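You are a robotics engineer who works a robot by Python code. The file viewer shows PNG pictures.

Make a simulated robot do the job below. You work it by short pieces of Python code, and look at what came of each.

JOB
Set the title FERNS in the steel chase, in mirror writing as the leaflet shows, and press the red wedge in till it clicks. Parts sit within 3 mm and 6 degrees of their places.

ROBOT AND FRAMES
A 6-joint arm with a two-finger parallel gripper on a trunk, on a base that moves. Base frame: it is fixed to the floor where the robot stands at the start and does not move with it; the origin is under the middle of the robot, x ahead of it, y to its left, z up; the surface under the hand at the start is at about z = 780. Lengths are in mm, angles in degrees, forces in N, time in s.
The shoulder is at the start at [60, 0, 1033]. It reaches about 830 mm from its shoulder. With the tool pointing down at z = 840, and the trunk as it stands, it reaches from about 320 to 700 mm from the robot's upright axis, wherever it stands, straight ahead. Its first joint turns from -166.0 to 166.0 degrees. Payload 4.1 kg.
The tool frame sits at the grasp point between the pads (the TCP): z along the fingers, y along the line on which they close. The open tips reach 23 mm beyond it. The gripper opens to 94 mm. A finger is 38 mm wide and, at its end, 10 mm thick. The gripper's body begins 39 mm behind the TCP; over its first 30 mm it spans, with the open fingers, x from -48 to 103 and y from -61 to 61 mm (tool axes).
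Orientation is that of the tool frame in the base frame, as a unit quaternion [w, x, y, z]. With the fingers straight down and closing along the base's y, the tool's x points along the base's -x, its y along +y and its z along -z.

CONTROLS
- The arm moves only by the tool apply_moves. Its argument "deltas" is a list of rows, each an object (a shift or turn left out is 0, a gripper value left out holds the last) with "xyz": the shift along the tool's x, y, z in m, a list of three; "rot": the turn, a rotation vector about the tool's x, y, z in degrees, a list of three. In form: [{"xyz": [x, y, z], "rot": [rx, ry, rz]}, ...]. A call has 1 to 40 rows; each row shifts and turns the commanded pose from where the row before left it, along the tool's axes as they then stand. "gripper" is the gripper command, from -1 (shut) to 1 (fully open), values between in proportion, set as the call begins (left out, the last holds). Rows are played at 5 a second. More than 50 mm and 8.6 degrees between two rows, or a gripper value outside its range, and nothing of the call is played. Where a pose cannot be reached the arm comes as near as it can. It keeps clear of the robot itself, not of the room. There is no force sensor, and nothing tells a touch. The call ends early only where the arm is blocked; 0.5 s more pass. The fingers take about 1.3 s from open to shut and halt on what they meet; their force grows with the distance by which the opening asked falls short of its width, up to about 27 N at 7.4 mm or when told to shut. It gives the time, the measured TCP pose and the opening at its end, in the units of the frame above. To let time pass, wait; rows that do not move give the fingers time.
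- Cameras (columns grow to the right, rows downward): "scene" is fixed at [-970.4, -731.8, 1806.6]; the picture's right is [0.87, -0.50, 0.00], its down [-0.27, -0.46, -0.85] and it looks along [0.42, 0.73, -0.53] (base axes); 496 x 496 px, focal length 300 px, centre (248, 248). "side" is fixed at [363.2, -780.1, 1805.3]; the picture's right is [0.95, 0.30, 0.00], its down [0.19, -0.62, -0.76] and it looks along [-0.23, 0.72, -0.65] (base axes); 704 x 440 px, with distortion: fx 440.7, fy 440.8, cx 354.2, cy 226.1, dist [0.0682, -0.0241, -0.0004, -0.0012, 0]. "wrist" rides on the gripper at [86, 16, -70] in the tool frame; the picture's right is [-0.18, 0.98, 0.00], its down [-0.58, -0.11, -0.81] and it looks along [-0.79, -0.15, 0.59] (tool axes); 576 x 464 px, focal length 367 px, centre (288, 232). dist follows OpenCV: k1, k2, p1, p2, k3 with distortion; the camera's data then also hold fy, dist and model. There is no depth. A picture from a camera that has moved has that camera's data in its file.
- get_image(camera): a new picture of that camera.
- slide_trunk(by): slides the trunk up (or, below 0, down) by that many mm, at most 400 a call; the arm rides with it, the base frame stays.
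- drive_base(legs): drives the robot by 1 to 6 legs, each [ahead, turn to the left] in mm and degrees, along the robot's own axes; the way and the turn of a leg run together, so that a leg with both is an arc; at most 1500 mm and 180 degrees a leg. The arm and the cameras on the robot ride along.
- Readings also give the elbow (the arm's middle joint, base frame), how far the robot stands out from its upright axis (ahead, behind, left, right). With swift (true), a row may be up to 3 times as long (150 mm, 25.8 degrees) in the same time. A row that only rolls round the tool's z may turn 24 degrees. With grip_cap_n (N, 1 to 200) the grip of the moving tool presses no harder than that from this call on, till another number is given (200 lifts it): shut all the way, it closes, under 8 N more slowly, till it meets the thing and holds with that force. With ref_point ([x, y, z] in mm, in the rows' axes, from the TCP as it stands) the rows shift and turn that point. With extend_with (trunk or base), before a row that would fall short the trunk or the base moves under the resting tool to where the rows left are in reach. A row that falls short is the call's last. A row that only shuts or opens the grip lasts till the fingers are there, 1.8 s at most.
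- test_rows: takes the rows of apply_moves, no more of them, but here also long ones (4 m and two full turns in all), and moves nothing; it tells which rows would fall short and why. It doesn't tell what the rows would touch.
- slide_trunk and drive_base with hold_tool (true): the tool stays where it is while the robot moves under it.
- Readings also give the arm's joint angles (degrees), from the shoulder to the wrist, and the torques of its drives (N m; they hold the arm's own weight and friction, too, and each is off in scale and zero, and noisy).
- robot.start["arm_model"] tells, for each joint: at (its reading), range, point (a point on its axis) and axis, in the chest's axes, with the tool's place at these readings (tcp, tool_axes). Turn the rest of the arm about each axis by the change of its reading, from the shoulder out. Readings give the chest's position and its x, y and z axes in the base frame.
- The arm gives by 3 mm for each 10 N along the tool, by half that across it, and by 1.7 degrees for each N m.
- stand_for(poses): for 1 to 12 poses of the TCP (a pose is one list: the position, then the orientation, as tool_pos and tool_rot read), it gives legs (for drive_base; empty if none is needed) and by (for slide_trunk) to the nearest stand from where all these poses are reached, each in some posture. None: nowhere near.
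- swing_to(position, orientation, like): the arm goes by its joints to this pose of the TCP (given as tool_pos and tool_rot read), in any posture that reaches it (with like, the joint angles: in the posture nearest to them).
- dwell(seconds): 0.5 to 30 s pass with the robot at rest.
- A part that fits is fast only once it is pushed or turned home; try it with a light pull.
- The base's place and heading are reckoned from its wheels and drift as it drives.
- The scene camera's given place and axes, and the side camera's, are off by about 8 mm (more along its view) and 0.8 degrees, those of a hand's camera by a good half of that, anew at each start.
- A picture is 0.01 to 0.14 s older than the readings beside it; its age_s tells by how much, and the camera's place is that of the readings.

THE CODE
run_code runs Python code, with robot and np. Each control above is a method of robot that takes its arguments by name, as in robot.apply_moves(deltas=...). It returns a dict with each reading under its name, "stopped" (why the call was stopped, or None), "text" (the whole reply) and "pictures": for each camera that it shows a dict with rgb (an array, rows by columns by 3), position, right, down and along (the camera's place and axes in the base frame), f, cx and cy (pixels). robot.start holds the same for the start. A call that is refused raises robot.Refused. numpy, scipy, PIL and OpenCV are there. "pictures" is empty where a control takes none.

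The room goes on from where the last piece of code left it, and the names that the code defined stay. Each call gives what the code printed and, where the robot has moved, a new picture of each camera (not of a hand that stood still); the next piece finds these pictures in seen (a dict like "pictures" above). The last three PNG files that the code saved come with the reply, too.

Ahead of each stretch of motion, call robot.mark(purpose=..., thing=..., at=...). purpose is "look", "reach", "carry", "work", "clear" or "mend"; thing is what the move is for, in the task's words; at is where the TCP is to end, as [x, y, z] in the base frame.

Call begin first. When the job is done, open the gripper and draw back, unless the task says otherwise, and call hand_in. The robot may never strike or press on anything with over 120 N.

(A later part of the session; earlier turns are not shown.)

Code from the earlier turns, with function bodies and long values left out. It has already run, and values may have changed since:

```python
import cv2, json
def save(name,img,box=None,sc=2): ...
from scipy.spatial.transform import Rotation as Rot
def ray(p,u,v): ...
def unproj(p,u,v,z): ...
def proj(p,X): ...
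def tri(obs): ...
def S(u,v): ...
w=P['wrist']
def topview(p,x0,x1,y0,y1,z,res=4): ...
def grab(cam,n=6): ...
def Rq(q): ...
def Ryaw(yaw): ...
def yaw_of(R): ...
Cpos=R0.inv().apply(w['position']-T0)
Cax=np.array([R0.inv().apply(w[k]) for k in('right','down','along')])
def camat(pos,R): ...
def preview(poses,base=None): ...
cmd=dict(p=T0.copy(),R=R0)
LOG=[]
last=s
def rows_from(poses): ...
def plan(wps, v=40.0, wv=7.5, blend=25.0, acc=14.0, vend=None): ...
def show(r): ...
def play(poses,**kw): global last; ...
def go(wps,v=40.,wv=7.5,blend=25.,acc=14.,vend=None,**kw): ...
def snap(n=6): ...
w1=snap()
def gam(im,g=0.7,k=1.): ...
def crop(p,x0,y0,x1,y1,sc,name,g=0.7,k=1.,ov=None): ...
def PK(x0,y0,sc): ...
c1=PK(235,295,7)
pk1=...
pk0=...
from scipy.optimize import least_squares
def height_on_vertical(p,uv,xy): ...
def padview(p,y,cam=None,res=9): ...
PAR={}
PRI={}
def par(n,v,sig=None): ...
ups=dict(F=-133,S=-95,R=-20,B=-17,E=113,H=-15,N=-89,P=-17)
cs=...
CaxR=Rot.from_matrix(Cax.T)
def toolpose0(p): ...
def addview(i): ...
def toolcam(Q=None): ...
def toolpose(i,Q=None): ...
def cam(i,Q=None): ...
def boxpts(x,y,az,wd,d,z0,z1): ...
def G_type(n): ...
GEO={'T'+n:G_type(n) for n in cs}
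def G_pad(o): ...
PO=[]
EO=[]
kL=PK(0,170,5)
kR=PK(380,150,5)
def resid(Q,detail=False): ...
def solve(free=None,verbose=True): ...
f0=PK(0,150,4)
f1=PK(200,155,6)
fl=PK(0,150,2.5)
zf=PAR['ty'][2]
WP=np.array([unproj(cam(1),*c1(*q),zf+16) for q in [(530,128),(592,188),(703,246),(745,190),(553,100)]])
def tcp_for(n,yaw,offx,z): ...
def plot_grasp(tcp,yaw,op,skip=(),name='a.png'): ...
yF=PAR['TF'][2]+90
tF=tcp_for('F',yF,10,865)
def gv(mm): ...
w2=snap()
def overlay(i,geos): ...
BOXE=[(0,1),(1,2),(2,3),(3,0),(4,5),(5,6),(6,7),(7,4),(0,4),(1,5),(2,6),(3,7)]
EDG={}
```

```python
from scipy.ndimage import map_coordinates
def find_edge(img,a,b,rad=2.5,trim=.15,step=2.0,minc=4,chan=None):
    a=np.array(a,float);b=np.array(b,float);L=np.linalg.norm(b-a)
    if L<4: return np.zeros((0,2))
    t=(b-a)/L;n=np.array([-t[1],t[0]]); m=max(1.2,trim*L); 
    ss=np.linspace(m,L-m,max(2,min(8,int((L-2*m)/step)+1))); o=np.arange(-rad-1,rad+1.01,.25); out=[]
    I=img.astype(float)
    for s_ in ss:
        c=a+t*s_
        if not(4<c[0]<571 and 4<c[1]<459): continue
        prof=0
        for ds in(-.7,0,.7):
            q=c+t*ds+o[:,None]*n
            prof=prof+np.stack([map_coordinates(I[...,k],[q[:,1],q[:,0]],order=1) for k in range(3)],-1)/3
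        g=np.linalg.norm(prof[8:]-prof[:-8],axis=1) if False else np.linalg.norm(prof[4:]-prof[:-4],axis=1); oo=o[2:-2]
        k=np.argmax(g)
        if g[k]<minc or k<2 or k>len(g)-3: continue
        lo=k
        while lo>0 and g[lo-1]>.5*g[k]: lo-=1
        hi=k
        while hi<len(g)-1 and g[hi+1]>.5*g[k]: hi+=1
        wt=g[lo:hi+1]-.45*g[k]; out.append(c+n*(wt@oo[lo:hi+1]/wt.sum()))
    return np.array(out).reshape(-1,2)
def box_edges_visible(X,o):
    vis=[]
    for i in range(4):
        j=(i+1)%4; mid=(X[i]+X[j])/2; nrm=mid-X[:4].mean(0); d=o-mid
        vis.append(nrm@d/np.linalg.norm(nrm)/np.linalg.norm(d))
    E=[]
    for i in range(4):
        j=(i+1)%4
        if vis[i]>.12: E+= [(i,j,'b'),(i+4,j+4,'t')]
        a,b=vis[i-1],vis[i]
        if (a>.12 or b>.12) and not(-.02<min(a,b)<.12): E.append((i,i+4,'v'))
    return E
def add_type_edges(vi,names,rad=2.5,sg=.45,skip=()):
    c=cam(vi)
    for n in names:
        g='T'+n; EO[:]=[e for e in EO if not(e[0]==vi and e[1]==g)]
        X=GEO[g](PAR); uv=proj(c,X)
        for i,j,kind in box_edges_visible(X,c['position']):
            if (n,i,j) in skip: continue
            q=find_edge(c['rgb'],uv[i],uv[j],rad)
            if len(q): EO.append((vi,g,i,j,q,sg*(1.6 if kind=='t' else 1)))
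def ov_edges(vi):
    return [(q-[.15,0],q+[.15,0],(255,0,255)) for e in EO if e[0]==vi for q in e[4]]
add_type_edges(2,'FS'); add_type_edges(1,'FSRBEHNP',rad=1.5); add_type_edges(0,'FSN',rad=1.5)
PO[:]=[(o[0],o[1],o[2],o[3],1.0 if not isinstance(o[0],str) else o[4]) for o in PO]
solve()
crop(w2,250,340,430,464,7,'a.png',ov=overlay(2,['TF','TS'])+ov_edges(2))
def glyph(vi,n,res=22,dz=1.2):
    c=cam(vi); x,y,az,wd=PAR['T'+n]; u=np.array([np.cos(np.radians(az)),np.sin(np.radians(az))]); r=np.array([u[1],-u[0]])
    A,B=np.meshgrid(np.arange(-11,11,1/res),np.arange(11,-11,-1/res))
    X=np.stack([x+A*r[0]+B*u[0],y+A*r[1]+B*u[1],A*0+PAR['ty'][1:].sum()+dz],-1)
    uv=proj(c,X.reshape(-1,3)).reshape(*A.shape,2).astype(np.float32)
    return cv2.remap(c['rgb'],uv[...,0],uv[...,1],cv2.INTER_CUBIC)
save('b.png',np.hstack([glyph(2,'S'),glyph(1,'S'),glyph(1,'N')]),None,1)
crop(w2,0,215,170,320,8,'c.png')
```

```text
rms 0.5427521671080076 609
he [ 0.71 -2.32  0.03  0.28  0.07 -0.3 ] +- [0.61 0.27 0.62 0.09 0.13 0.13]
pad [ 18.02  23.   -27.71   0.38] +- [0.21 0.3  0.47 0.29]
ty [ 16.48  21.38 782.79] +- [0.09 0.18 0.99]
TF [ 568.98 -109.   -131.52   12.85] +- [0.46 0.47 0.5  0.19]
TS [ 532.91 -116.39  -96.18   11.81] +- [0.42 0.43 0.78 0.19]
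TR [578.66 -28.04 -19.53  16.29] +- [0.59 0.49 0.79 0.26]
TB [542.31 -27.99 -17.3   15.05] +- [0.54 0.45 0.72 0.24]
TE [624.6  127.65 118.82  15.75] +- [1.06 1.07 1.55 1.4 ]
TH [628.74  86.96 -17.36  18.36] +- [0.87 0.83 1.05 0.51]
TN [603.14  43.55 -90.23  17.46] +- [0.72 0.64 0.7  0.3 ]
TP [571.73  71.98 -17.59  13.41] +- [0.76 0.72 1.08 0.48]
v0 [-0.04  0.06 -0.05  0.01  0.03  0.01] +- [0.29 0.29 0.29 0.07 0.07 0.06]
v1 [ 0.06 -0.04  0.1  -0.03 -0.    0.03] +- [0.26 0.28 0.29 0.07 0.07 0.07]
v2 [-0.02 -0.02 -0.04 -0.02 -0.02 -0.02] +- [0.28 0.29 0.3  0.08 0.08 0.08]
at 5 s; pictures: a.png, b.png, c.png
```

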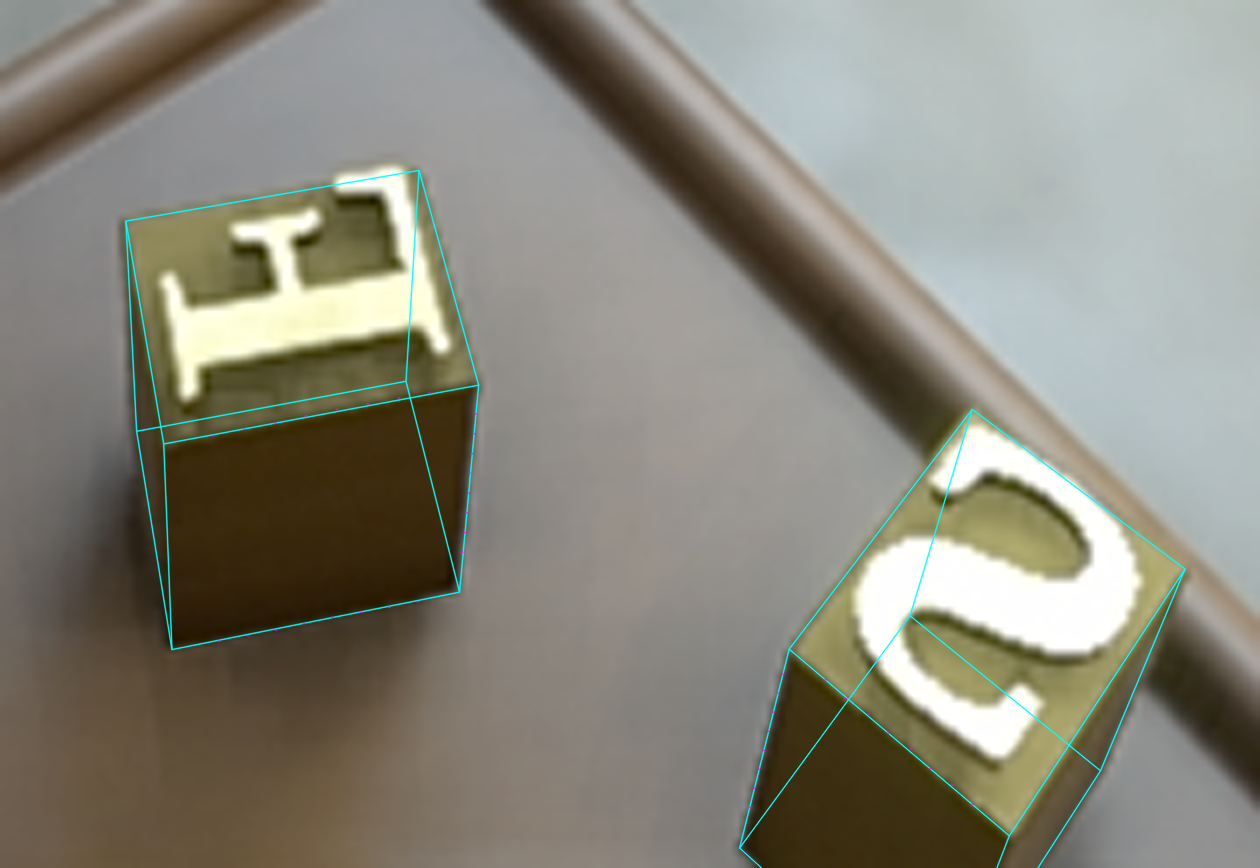

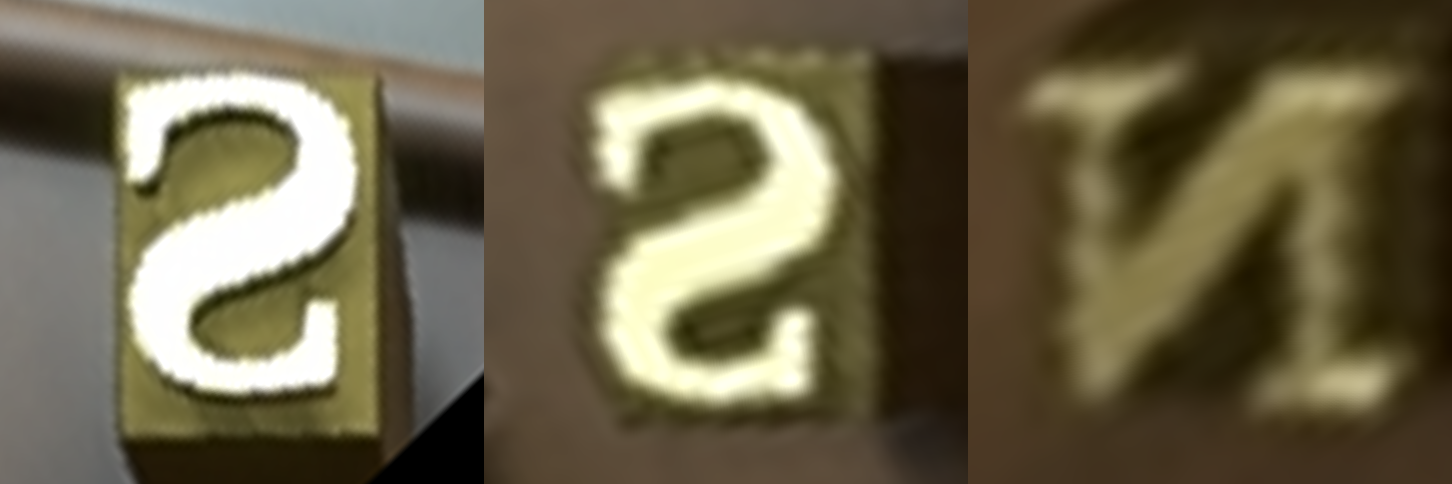

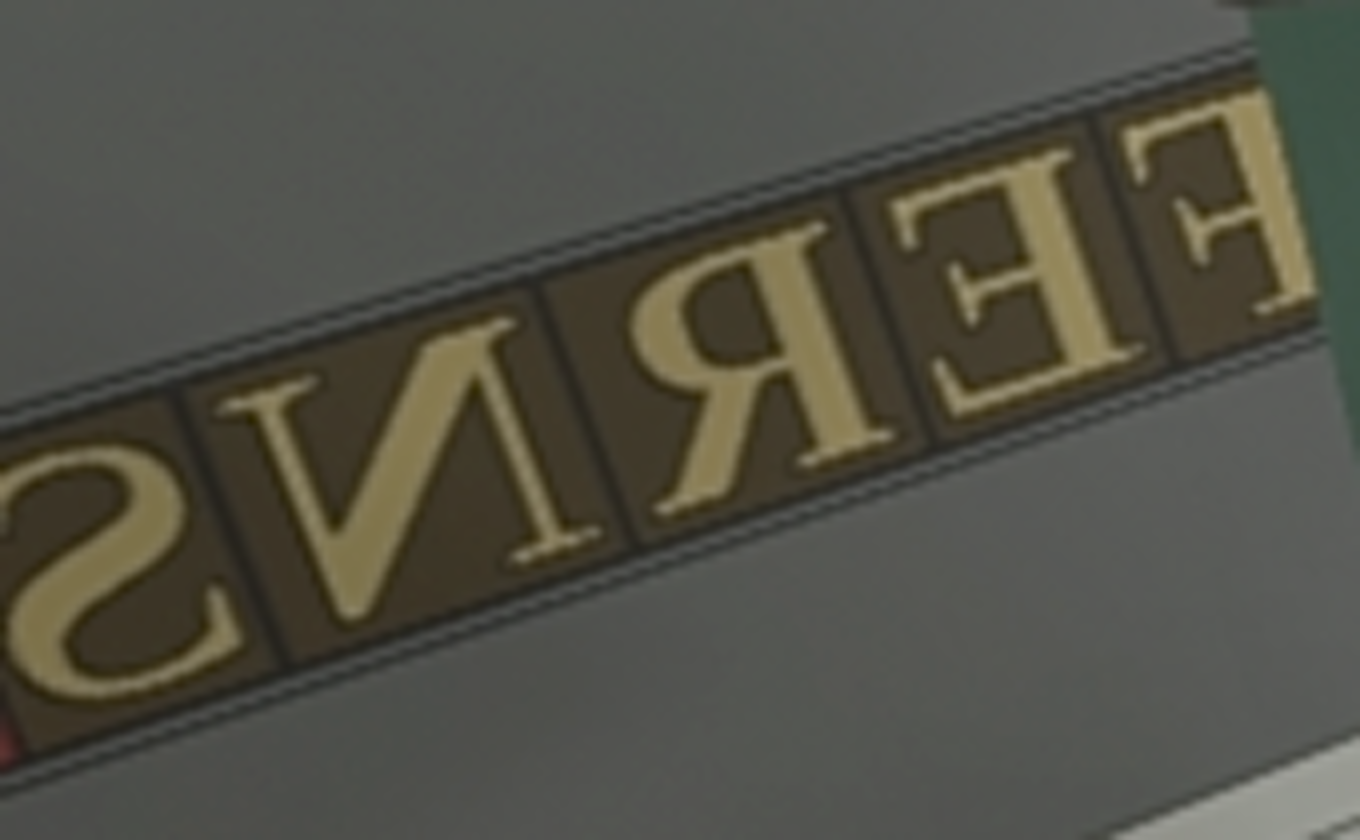

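```python
PAR['TS'][2]+=180; PRI['TS'][0][2]+=180
# corner indices turn with the box
rot2=lambda j:(j//4)*4+(j+2)%4
PO[:]=[(o[0],o[1],rot2(o[2]),*o[3:]) if o[1]=='TS' else o for o in PO]
EO[:]=[(e[0],e[1],rot2(e[2]),rot2(e[3]),*e[4:]) if e[1]=='TS' else e for e in EO]
yF=PAR['TF'][2]+90; tF=tcp_for('F',yF,10,819.3)
err=np.array(last['tool_pos'])-cmd['p']; print(tF,yF,err)
r=go([[*(tF-err*[.6,.6,0]),yF]],v=18,acc=8)
w3=snap(); addview(3)
crop(w3,150,200,450,420,4,'a.png',ov=overlay(3,['TF','TS']))
```

```text
[ 576.47 -115.63  819.3 ] -41.52493326099963 [1.7 1.8 0.2]
t 6.6 pos [575.9, -118.1, 820.2] yaw -41.69 rot [0.001, 0.356, 0.935, 0.0] open 31.1 stop None | cmd [ 575.45 -116.71  819.3 ] -41.52
  q [12.7, 50.0, 0.0, 84.4, -0.1, 45.5, 29.0] tau [-0.29, -19.05, -0.13, -5.92, 0.04, -0.04, -0.01] chest [0.4, -0.4, 1032.0]
snap 3
at 7 s; pictures: scene, wrist, side, a.png
```

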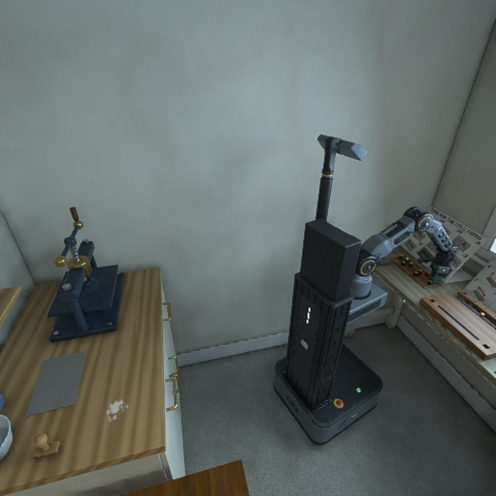

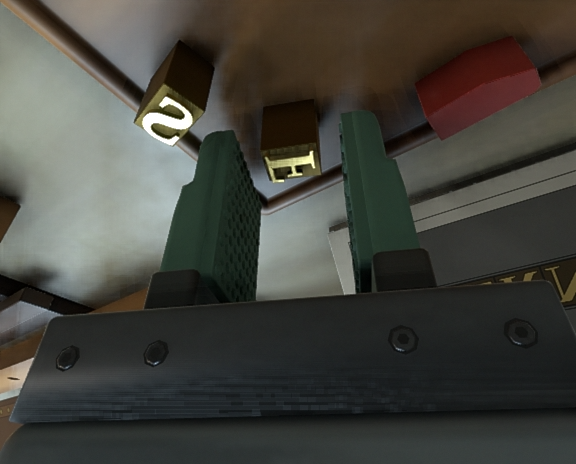

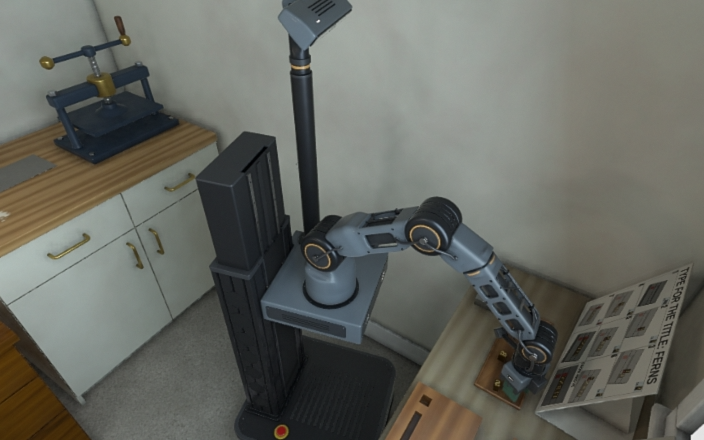

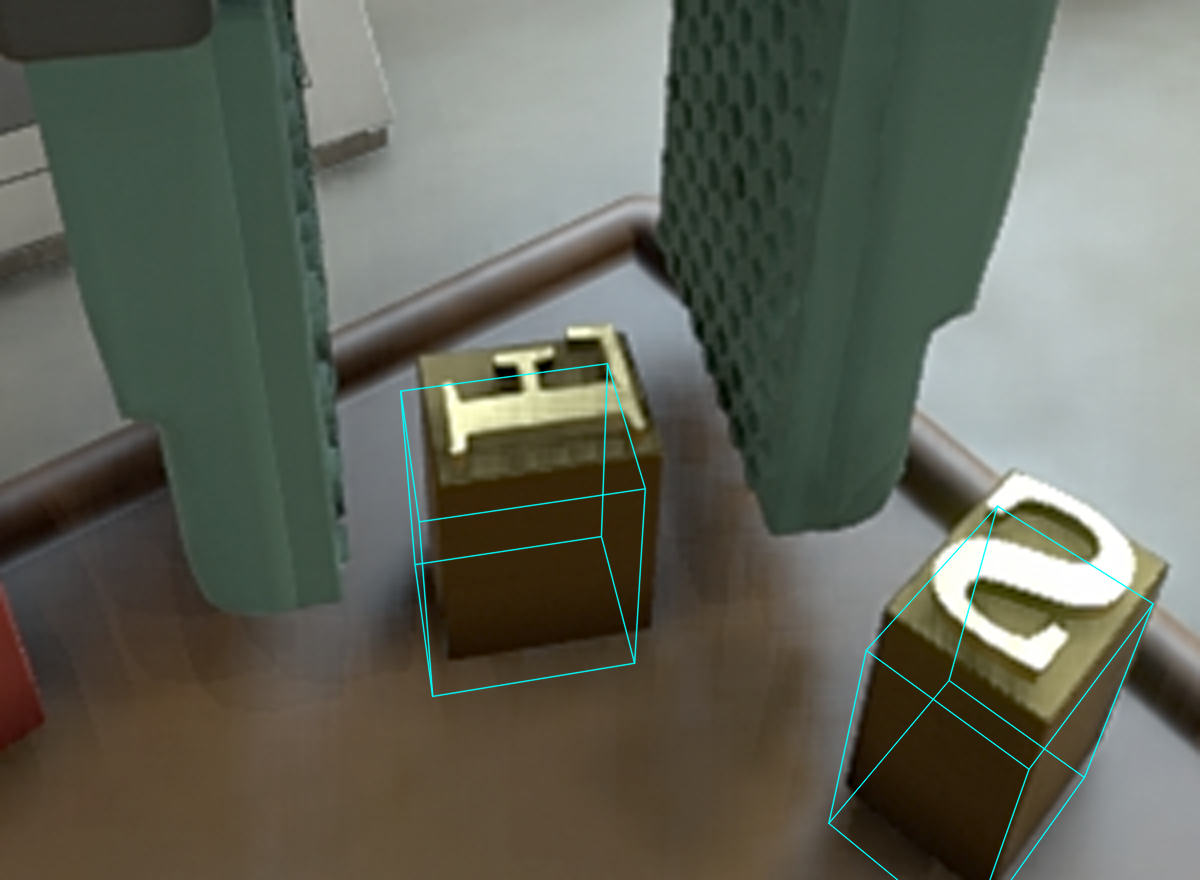

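```python
def toolpose0(p): return np.array(p['cp'],float),p['cR']
def addview(i):
    p=LOG[i]; dm=np.r_[p['tp']-p['cp'],np.degrees((Rq(p['tq'])*p['cR'].inv()).as_rotvec())]
    par('v%d'%i,dm*.4,[.7,.7,.6,.12,.12,.12])
for i in range(4): addview(i)
k3=PK(150,200,4); c=cam(3)
def addpts(vi,g,qs,sg=.7,idx=None):
    uv=proj(cam(vi),GEO[g](PAR))
    for j,q in qs.items(): PO.append((vi,g,j,np.array(q),sg))
print(np.c_[np.arange(8),(np.array([575,463])-proj(c,GEO['TF'](PAR))-[150,200]+.5)*4]); print(np.c_[np.arange(8),(np.array([575,463])-proj(c,GEO['TS'](PAR))-[150,200]+.5)*4])
```

```text
[[  0.   636.95 649.84]
 [  1.   603.84 524.35]
 [  2.   417.99 551.79]
 [  3.   435.64 682.27]
 [  4.   648.09 474.73]
 [  5.   610.45 350.97]
 [  6.   404.34 377.74]
 [  7.   422.78 506.99]]
[[   0.    830.51  808.6 ]
 [   1.    970.21  922.95]
 [   2.   1085.34  763.7 ]
 [   3.    950.46  667.48]
 [   4.    868.24  634.7 ]
 [   5.   1030.37  752.26]
 [   6.   1154.35  589.2 ]
 [   7.    999.08  492.46]]
at 7 s; pictures: none, as the robot has not moved
```

```python
addpts(3,'TF',{0:k3(652,626),3:k3(448,660),4:k3(662,452),7:k3(440,487),6:k3(417,356)},1.)
addpts(3,'TS',{0:k3(847,783),4:k3(884,612),5:k3(1046,722),6:k3(1168,566)},1.)
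solve(verbose=False); add_type_edges(3,'FS',rad=2.5)
def addpad(o,pts):
    g='pad%.1f'%o; GEO[g]=G_pad(o)
    for j,q in pts.items(): PO.append(('tool',g,j,np.array(q),.8))
addpad(31.1,{0:k3(340,602),3:k3(770,534),4:k3(661,243)})
solve(verbose=['he','pad','ty','TF','TS','v0','v1','v2','v3'])
def report(i):
    t,R=toolpose(i); print(i,'fit-cmd',t-LOG[i]['cp'],PAR['v%d'%i][3:],'read-cmd',LOG[i]['tp']-LOG[i]['cp'],np.degrees((Rq(LOG[i]['tq'])*LOG[i]['cR'].inv()).as_rotvec()))
for i in range(4): report(i)
def intool(i,X):
    t,R=toolpose(i); return R.inv().apply(np.array(X)-t)
print(intool(3,GEO['TF'](PAR)))
crop(w3,150,200,450,420,4,'a.png',ov=overlay(3,['TF','TS'])+ov_edges(3))
```

```text
rms 0.5570888815411323 686
he [ 1.74 -2.06 -1.13  0.33  0.03 -0.26] +- [0.54 0.31 0.63 0.1  0.14 0.14]
pad [ 18.15  23.01 -28.4    0.99] +- [0.19 0.3  0.47 0.23]
ty [ 16.42  21.29 785.37] +- [0.09 0.15 0.93]
TF [ 567.38 -109.09 -131.34   12.82] +- [0.69 0.55 0.41 0.17]
TS [ 531.51 -116.43   83.98   11.81] +- [0.63 0.53 0.53 0.13]
v0 [ 0.11  0.35 -0.03  0.02  0.02  0.04] +- [0.63 0.63 0.55 0.1  0.1  0.09]
v1 [-0.11 -0.9   0.09 -0.14  0.09 -0.01] +- [0.5  0.58 0.49 0.11 0.11 0.09]
v2 [ 1.15  0.38  0.21 -0.08 -0.15 -0.09] +- [0.52 0.52 0.5  0.12 0.12 0.11]
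v3 [-0.37 -0.1   0.09 -0.06 -0.02 -0.07] +- [0.53 0.52 0.49 0.12 0.11 0.11]
0 fit-cmd [ 0.11  0.35 -0.03] [0.02 0.02 0.04] read-cmd [0. 0. 0.] [0. 0. 0.]
1 fit-cmd [-0.11 -0.9   0.09] [-0.14  0.09 -0.01] read-cmd [-0.1 -1.1 -0.2] [-0.14  0.08 -0.09]
2 fit-cmd [1.15 0.38 0.21] [-0.08 -0.15 -0.09] read-cmd [1.7 1.8 0.2] [-0.08 -0.21 -0.1 ]
3 fit-cmd [-0.37 -0.1   0.09] [-0.06 -0.02 -0.07] read-cmd [ 0.45 -1.39  0.9 ] [-0.04 -0.11 -0.16]
[[17.28 -7.56 34.01]
 [ 4.47 -7.5  34.02]
 [ 4.54  8.92 34.01]
 [17.36  8.86 34.  ]
 [17.26 -7.57 12.72]
 [ 4.45 -7.51 12.74]
 [ 4.52  8.91 12.73]
 [17.34  8.85 12.72]]
at 7 s; pictures: a.png
```

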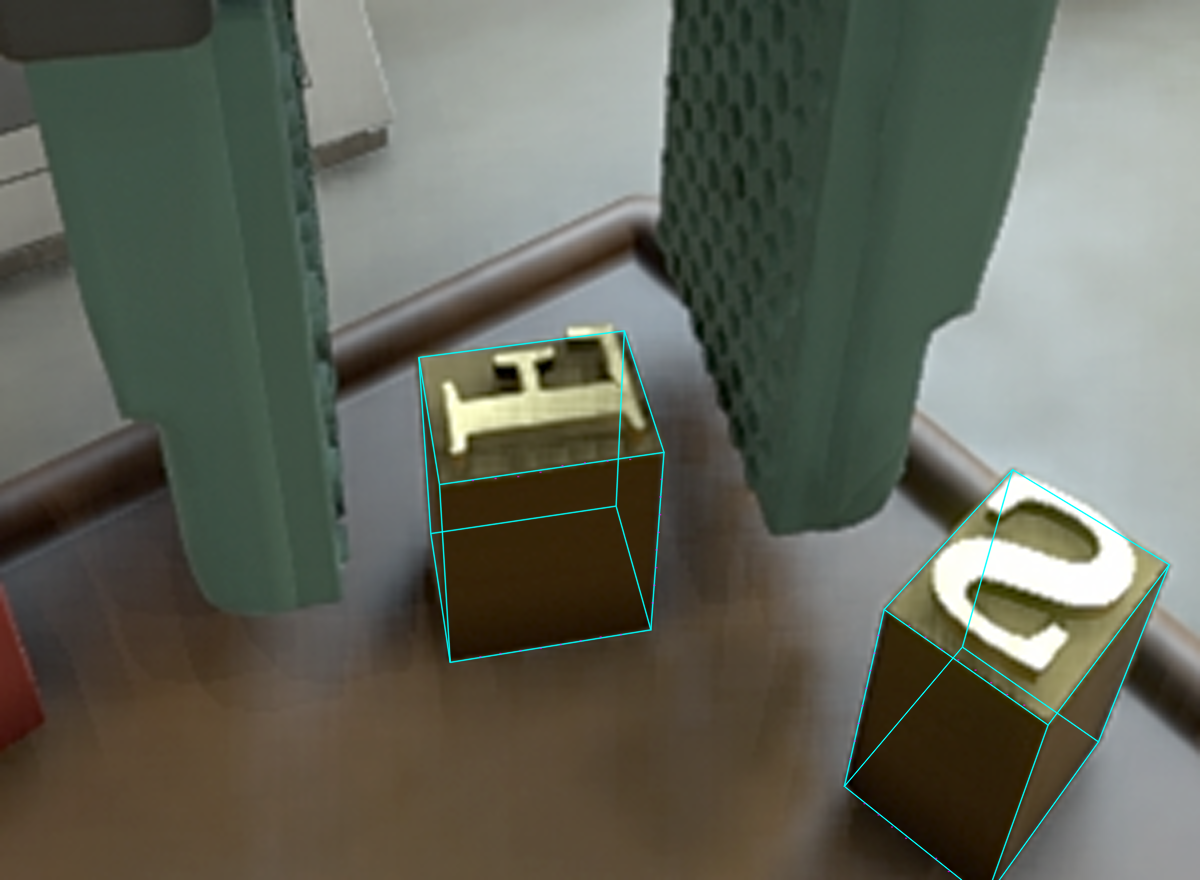

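```python
def addview(i):
    p=LOG[i]; dm=np.r_[p['tp']-p['cp'],np.degrees((Rq(p['tq'])*p['cR'].inv()).as_rotvec())]
    par('v%d'%i,dm*.15,[.4,.4,.35,.08,.08,.08] if i else [1,1,1,.1,.1,.1])
for i in range(4): addview(i)
PRI['pad']=(np.array([18.5,23,-28,.6]),np.array([.5,.3,5,.5]))
solve()
for i in range(4): report(i)
print(intool(3,GEO['TF'](PAR)))
c=cam(1); k=PK(0,250,7)
for zt in(779,781):
    Bc=unproj(c,*k(108,1000),zt); print(Bc,height_on_vertical(c,k(55,932),Bc),height_on_vertical(c,k(0,872),Bc))
# table height from the leaflet's foot corner
crop(w2,225,280,285,320,14,'a.png'); crop(w3,215,215,275,255,14,'b.png'); crop(w1,400,320,460,360,14,'c.png')
```

```text
rms 0.5543825655480156 686
he [ 1.89 -1.99 -1.53  0.32  0.1  -0.23] +- [0.49 0.3  0.57 0.09 0.13 0.14]
pad [ 18.14  23.02 -28.6    1.13] +- [0.18 0.3  0.45 0.2 ]
ty [ 16.38  21.27 786.03] +- [0.09 0.15 0.81]
TF [ 566.78 -108.68 -131.33   12.8 ] +- [0.61 0.42 0.41 0.17]
TS [ 531.   -116.01   83.93   11.8 ] +- [0.54 0.42 0.53 0.13]
TR [576.48 -28.17 -19.55  16.21] +- [0.72 0.44 0.79 0.26]
TB [540.34 -28.13 -17.32  14.97] +- [0.65 0.41 0.72 0.24]
TE [622.31 126.75 118.83  15.7 ] +- [1.24 1.02 1.55 1.4 ]
TH [626.38  86.25 -17.4   18.28] +- [1.06 0.77 1.06 0.51]
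TN [600.89  43.04 -90.22  17.38] +- [0.88 0.59 0.7  0.3 ]
TP [569.65  71.33 -17.62  13.36] +- [0.88 0.67 1.08 0.48]
v0 [ 0.35  0.95 -0.01  0.03  0.    0.03] +- [0.78 0.73 0.75 0.09 0.09 0.07]
v1 [-0.07 -0.45 -0.   -0.08  0.05 -0.  ] +- [0.35 0.4  0.32 0.08 0.08 0.07]
v2 [ 0.96  0.3   0.05 -0.03 -0.09 -0.05] +- [0.47 0.3  0.31 0.08 0.09 0.08]
v3 [-0.65 -0.1   0.09 -0.02 -0.   -0.03] +- [0.47 0.3  0.31 0.08 0.08 0.07]
0 fit-cmd [ 0.35  0.95 -0.01] [0.03 0.   0.03] read-cmd [0. 0. 0.] [0. 0. 0.]
1 fit-cmd [-0.07 -0.45 -0.  ] [-0.08  0.05 -0.  ] read-cmd [-0.1 -1.1 -0.2] [-0.14  0.08 -0.09]
2 fit-cmd [0.96 0.3  0.05] [-0.03 -0.09 -0.05] read-cmd [1.7 1.8 0.2] [-0.08 -0.21 -0.1 ]
3 fit-cmd [-0.65 -0.1   0.09] [-0.02 -0.   -0.03] read-cmd [ 0.45 -1.39  0.9 ] [-0.04 -0.11 -0.16]
[[17.78 -7.44 33.36]
 [ 4.98 -7.39 33.36]
 [ 5.05  8.99 33.36]
 [17.85  8.94 33.35]
 [17.78 -7.44 12.08]
 [ 4.98 -7.39 12.09]
 [ 5.04  8.98 12.08]
 [17.84  8.93 12.08]]
[456.5  142.83 779.  ] [456.56 142.82 792.35] [456.11 142.94 804.18]
[456.   140.97 781.  ] [456.06 140.95 794.25] [455.61 141.07 806.  ]
at 7 s; pictures: a.png, b.png, c.png
```

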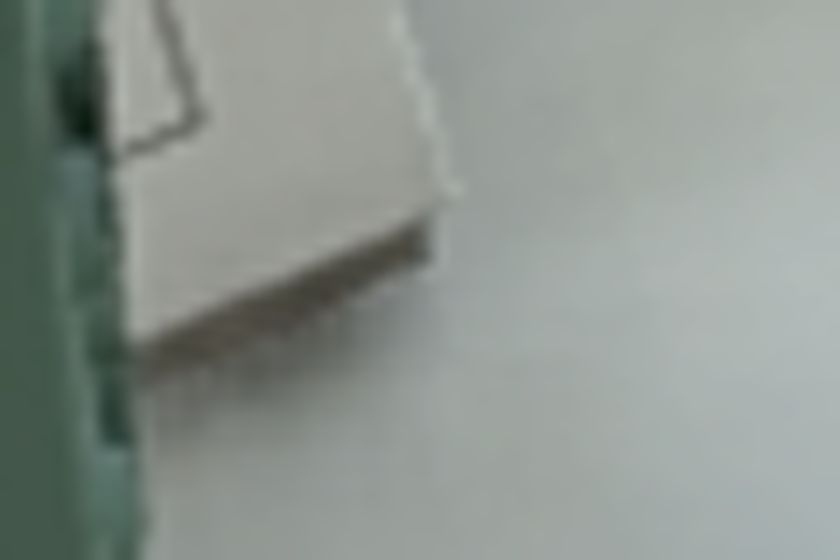

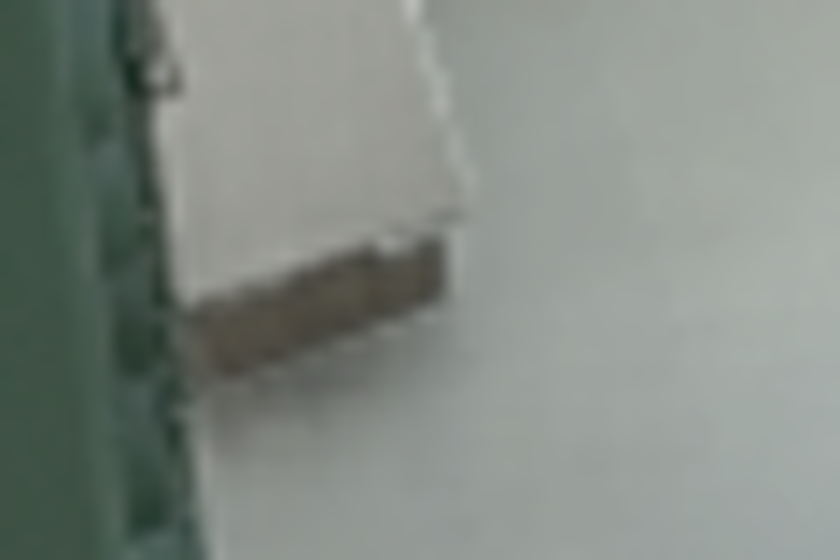

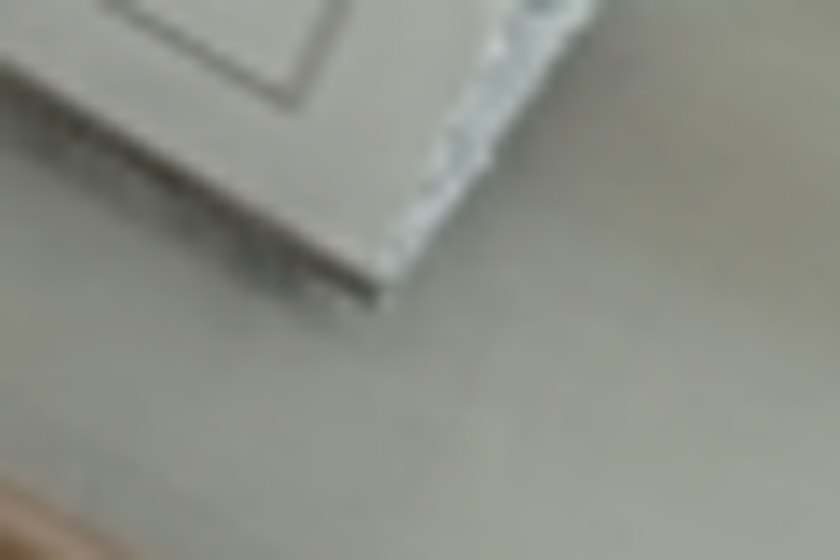

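```python
p=cmd['p']+cmd['R'].apply([0,.7,-1.8])
r=play([(p,cmd['R'])]*6,gripper=-1,grip_cap_n=15)
w4=snap(); addview(4)
crop(w4,150,200,450,420,4,'a.png',ov=overlay(4,['TF','TS']))
```

```text
t 8.1 pos [576.3, -115.5, 822.0] yaw -41.69 rot [0.002, 0.356, 0.935, 0.0] open 16.2 stop None | cmd [ 575.91 -116.19  821.1 ] -41.52
  q [12.6, 49.7, 0.0, 84.4, -0.1, 45.7, 29.1] tau [-0.62, -18.66, -0.29, -6.04, 0.06, 0.05, 0.01] chest [0.4, -0.4, 1032.0]
snap 4
at 8 s; pictures: scene, wrist, side, a.png
```

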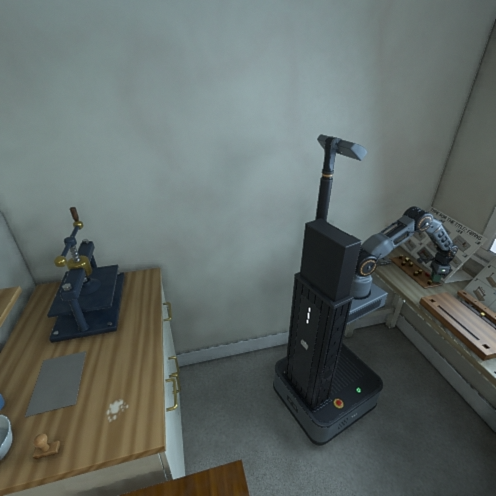

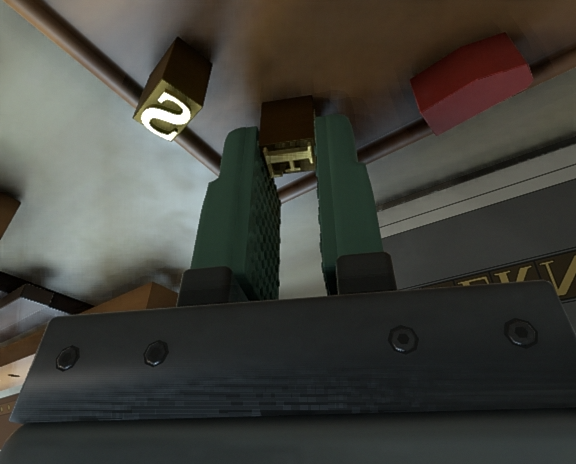

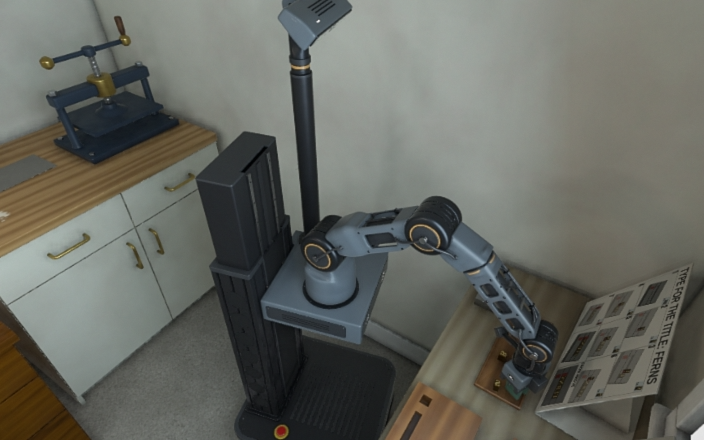

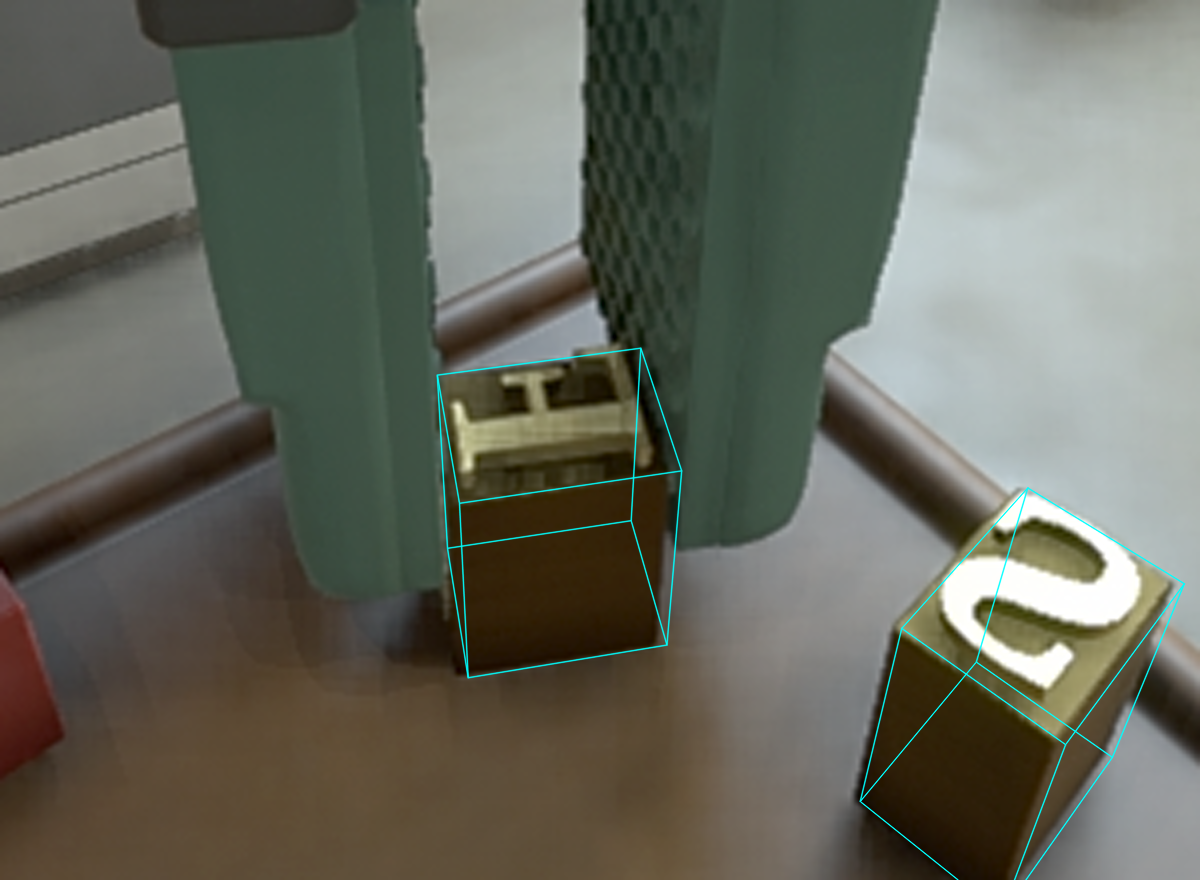

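```python
c=cam(1); A=unproj(c,*k(175,610),805); B=unproj(c,*k(332,508),805); print(A,B,unproj(c,*k(0,410),805),unproj(c,*k(0,165),805))
ux=np.array([np.cos(np.radians(74)),np.sin(np.radians(74)),0])
h=(A+B)/2+ux*(7.2+11); print(h)
robot.mark(purpose='carry',thing='type F',at=[float(h[0]),float(h[1]),829])
p=cmd['p']
r=go([[p[0],p[1],885,-41.5],[h[0]+4,h[1]-12,900,70],[h[0],h[1],862,74]],blend=[30,25])
w5=snap(); addview(5)
crop(w5,80,170,500,464,3,'a.png')
```

```text
[486.53 155.13 805.  ] [504.12 151.1  805.  ] [500.15 202.46 805.  ] [531.18 244.78 805.  ]
[500.34 170.61 805.  ]
t 12.6 pos [500.4, 171.0, 861.2] yaw 74.15 rot [0.0, -0.603, 0.798, -0.001] open 15.9 stop None | cmd [500.34 170.61 862.  ] 74.00
  q [-21.2, 36.9, 0.0, 100.2, -0.2, 42.9, -52.8] tau [-1.03, -16.94, -0.15, -5.88, 0.02, -0.04, 0.07] chest [0.5, -0.3, 1032.0]
snap 5
at 13 s; pictures: scene, wrist, side, a.png
```

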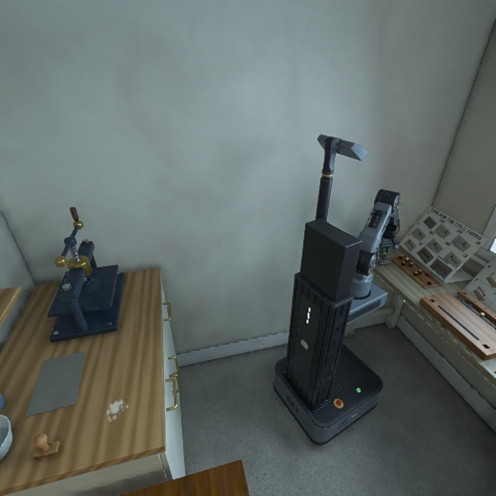

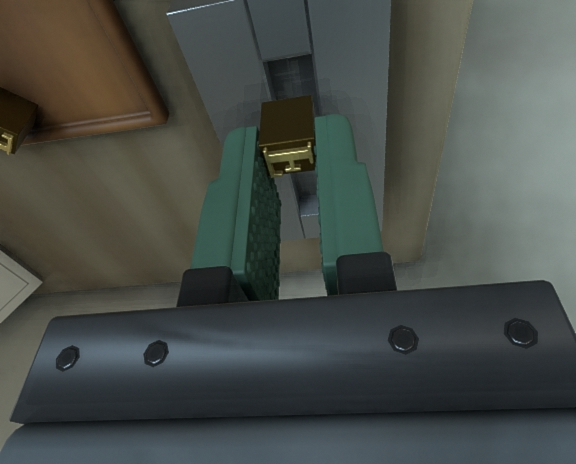

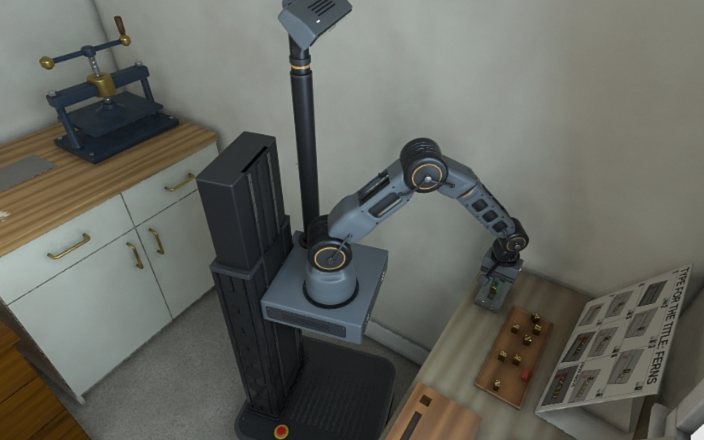

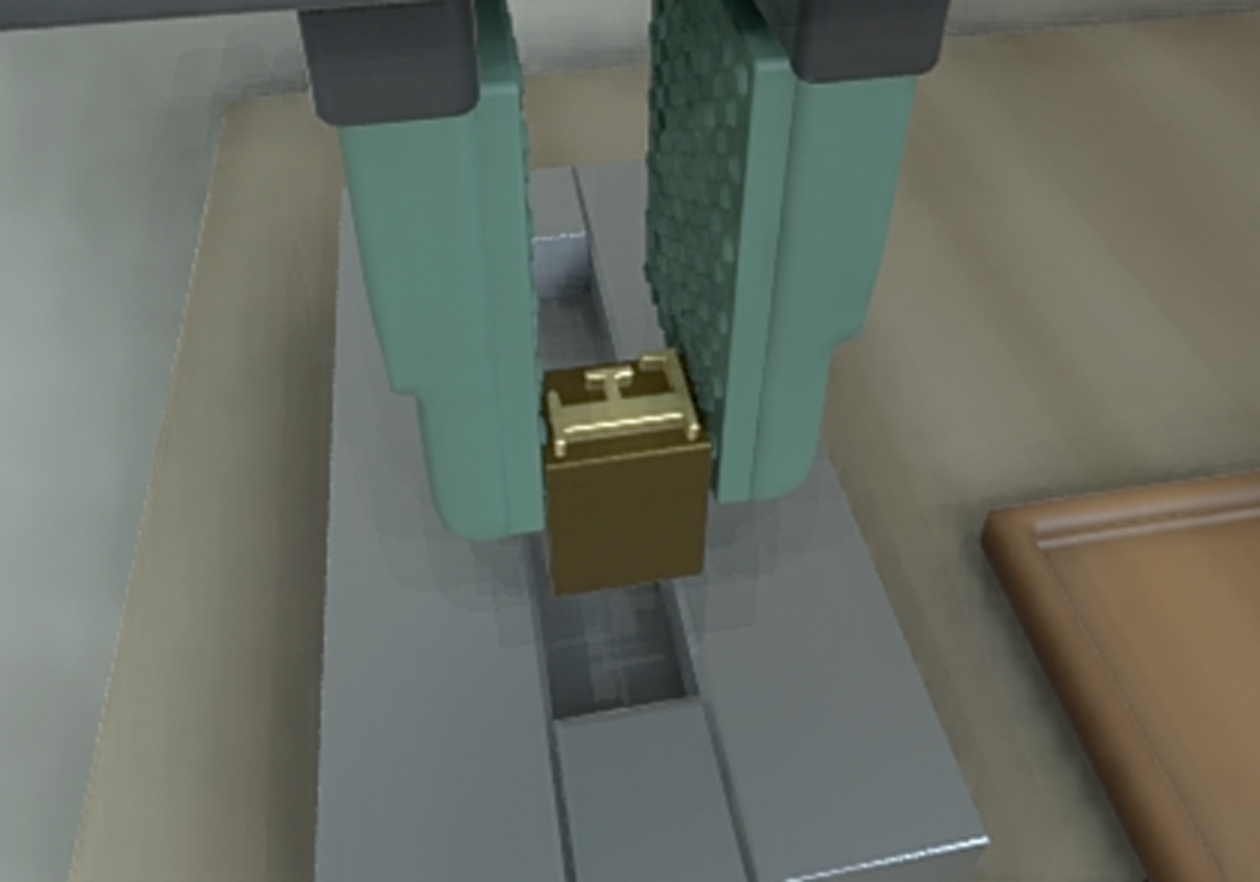

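```python
save('a.png',np.hstack([crop(w5,245,350,345,464,8,None,g=.6),crop(w5,235,205,315,319,8,None,g=.6)]),None,1)
crop(w5,160,400,420,464,5,'b.png',g=.6)
crop(w5,235,270,345,380,9,'c.png',g=.6)
```

```text
at 13 s; pictures: a.png, b.png, c.png
```

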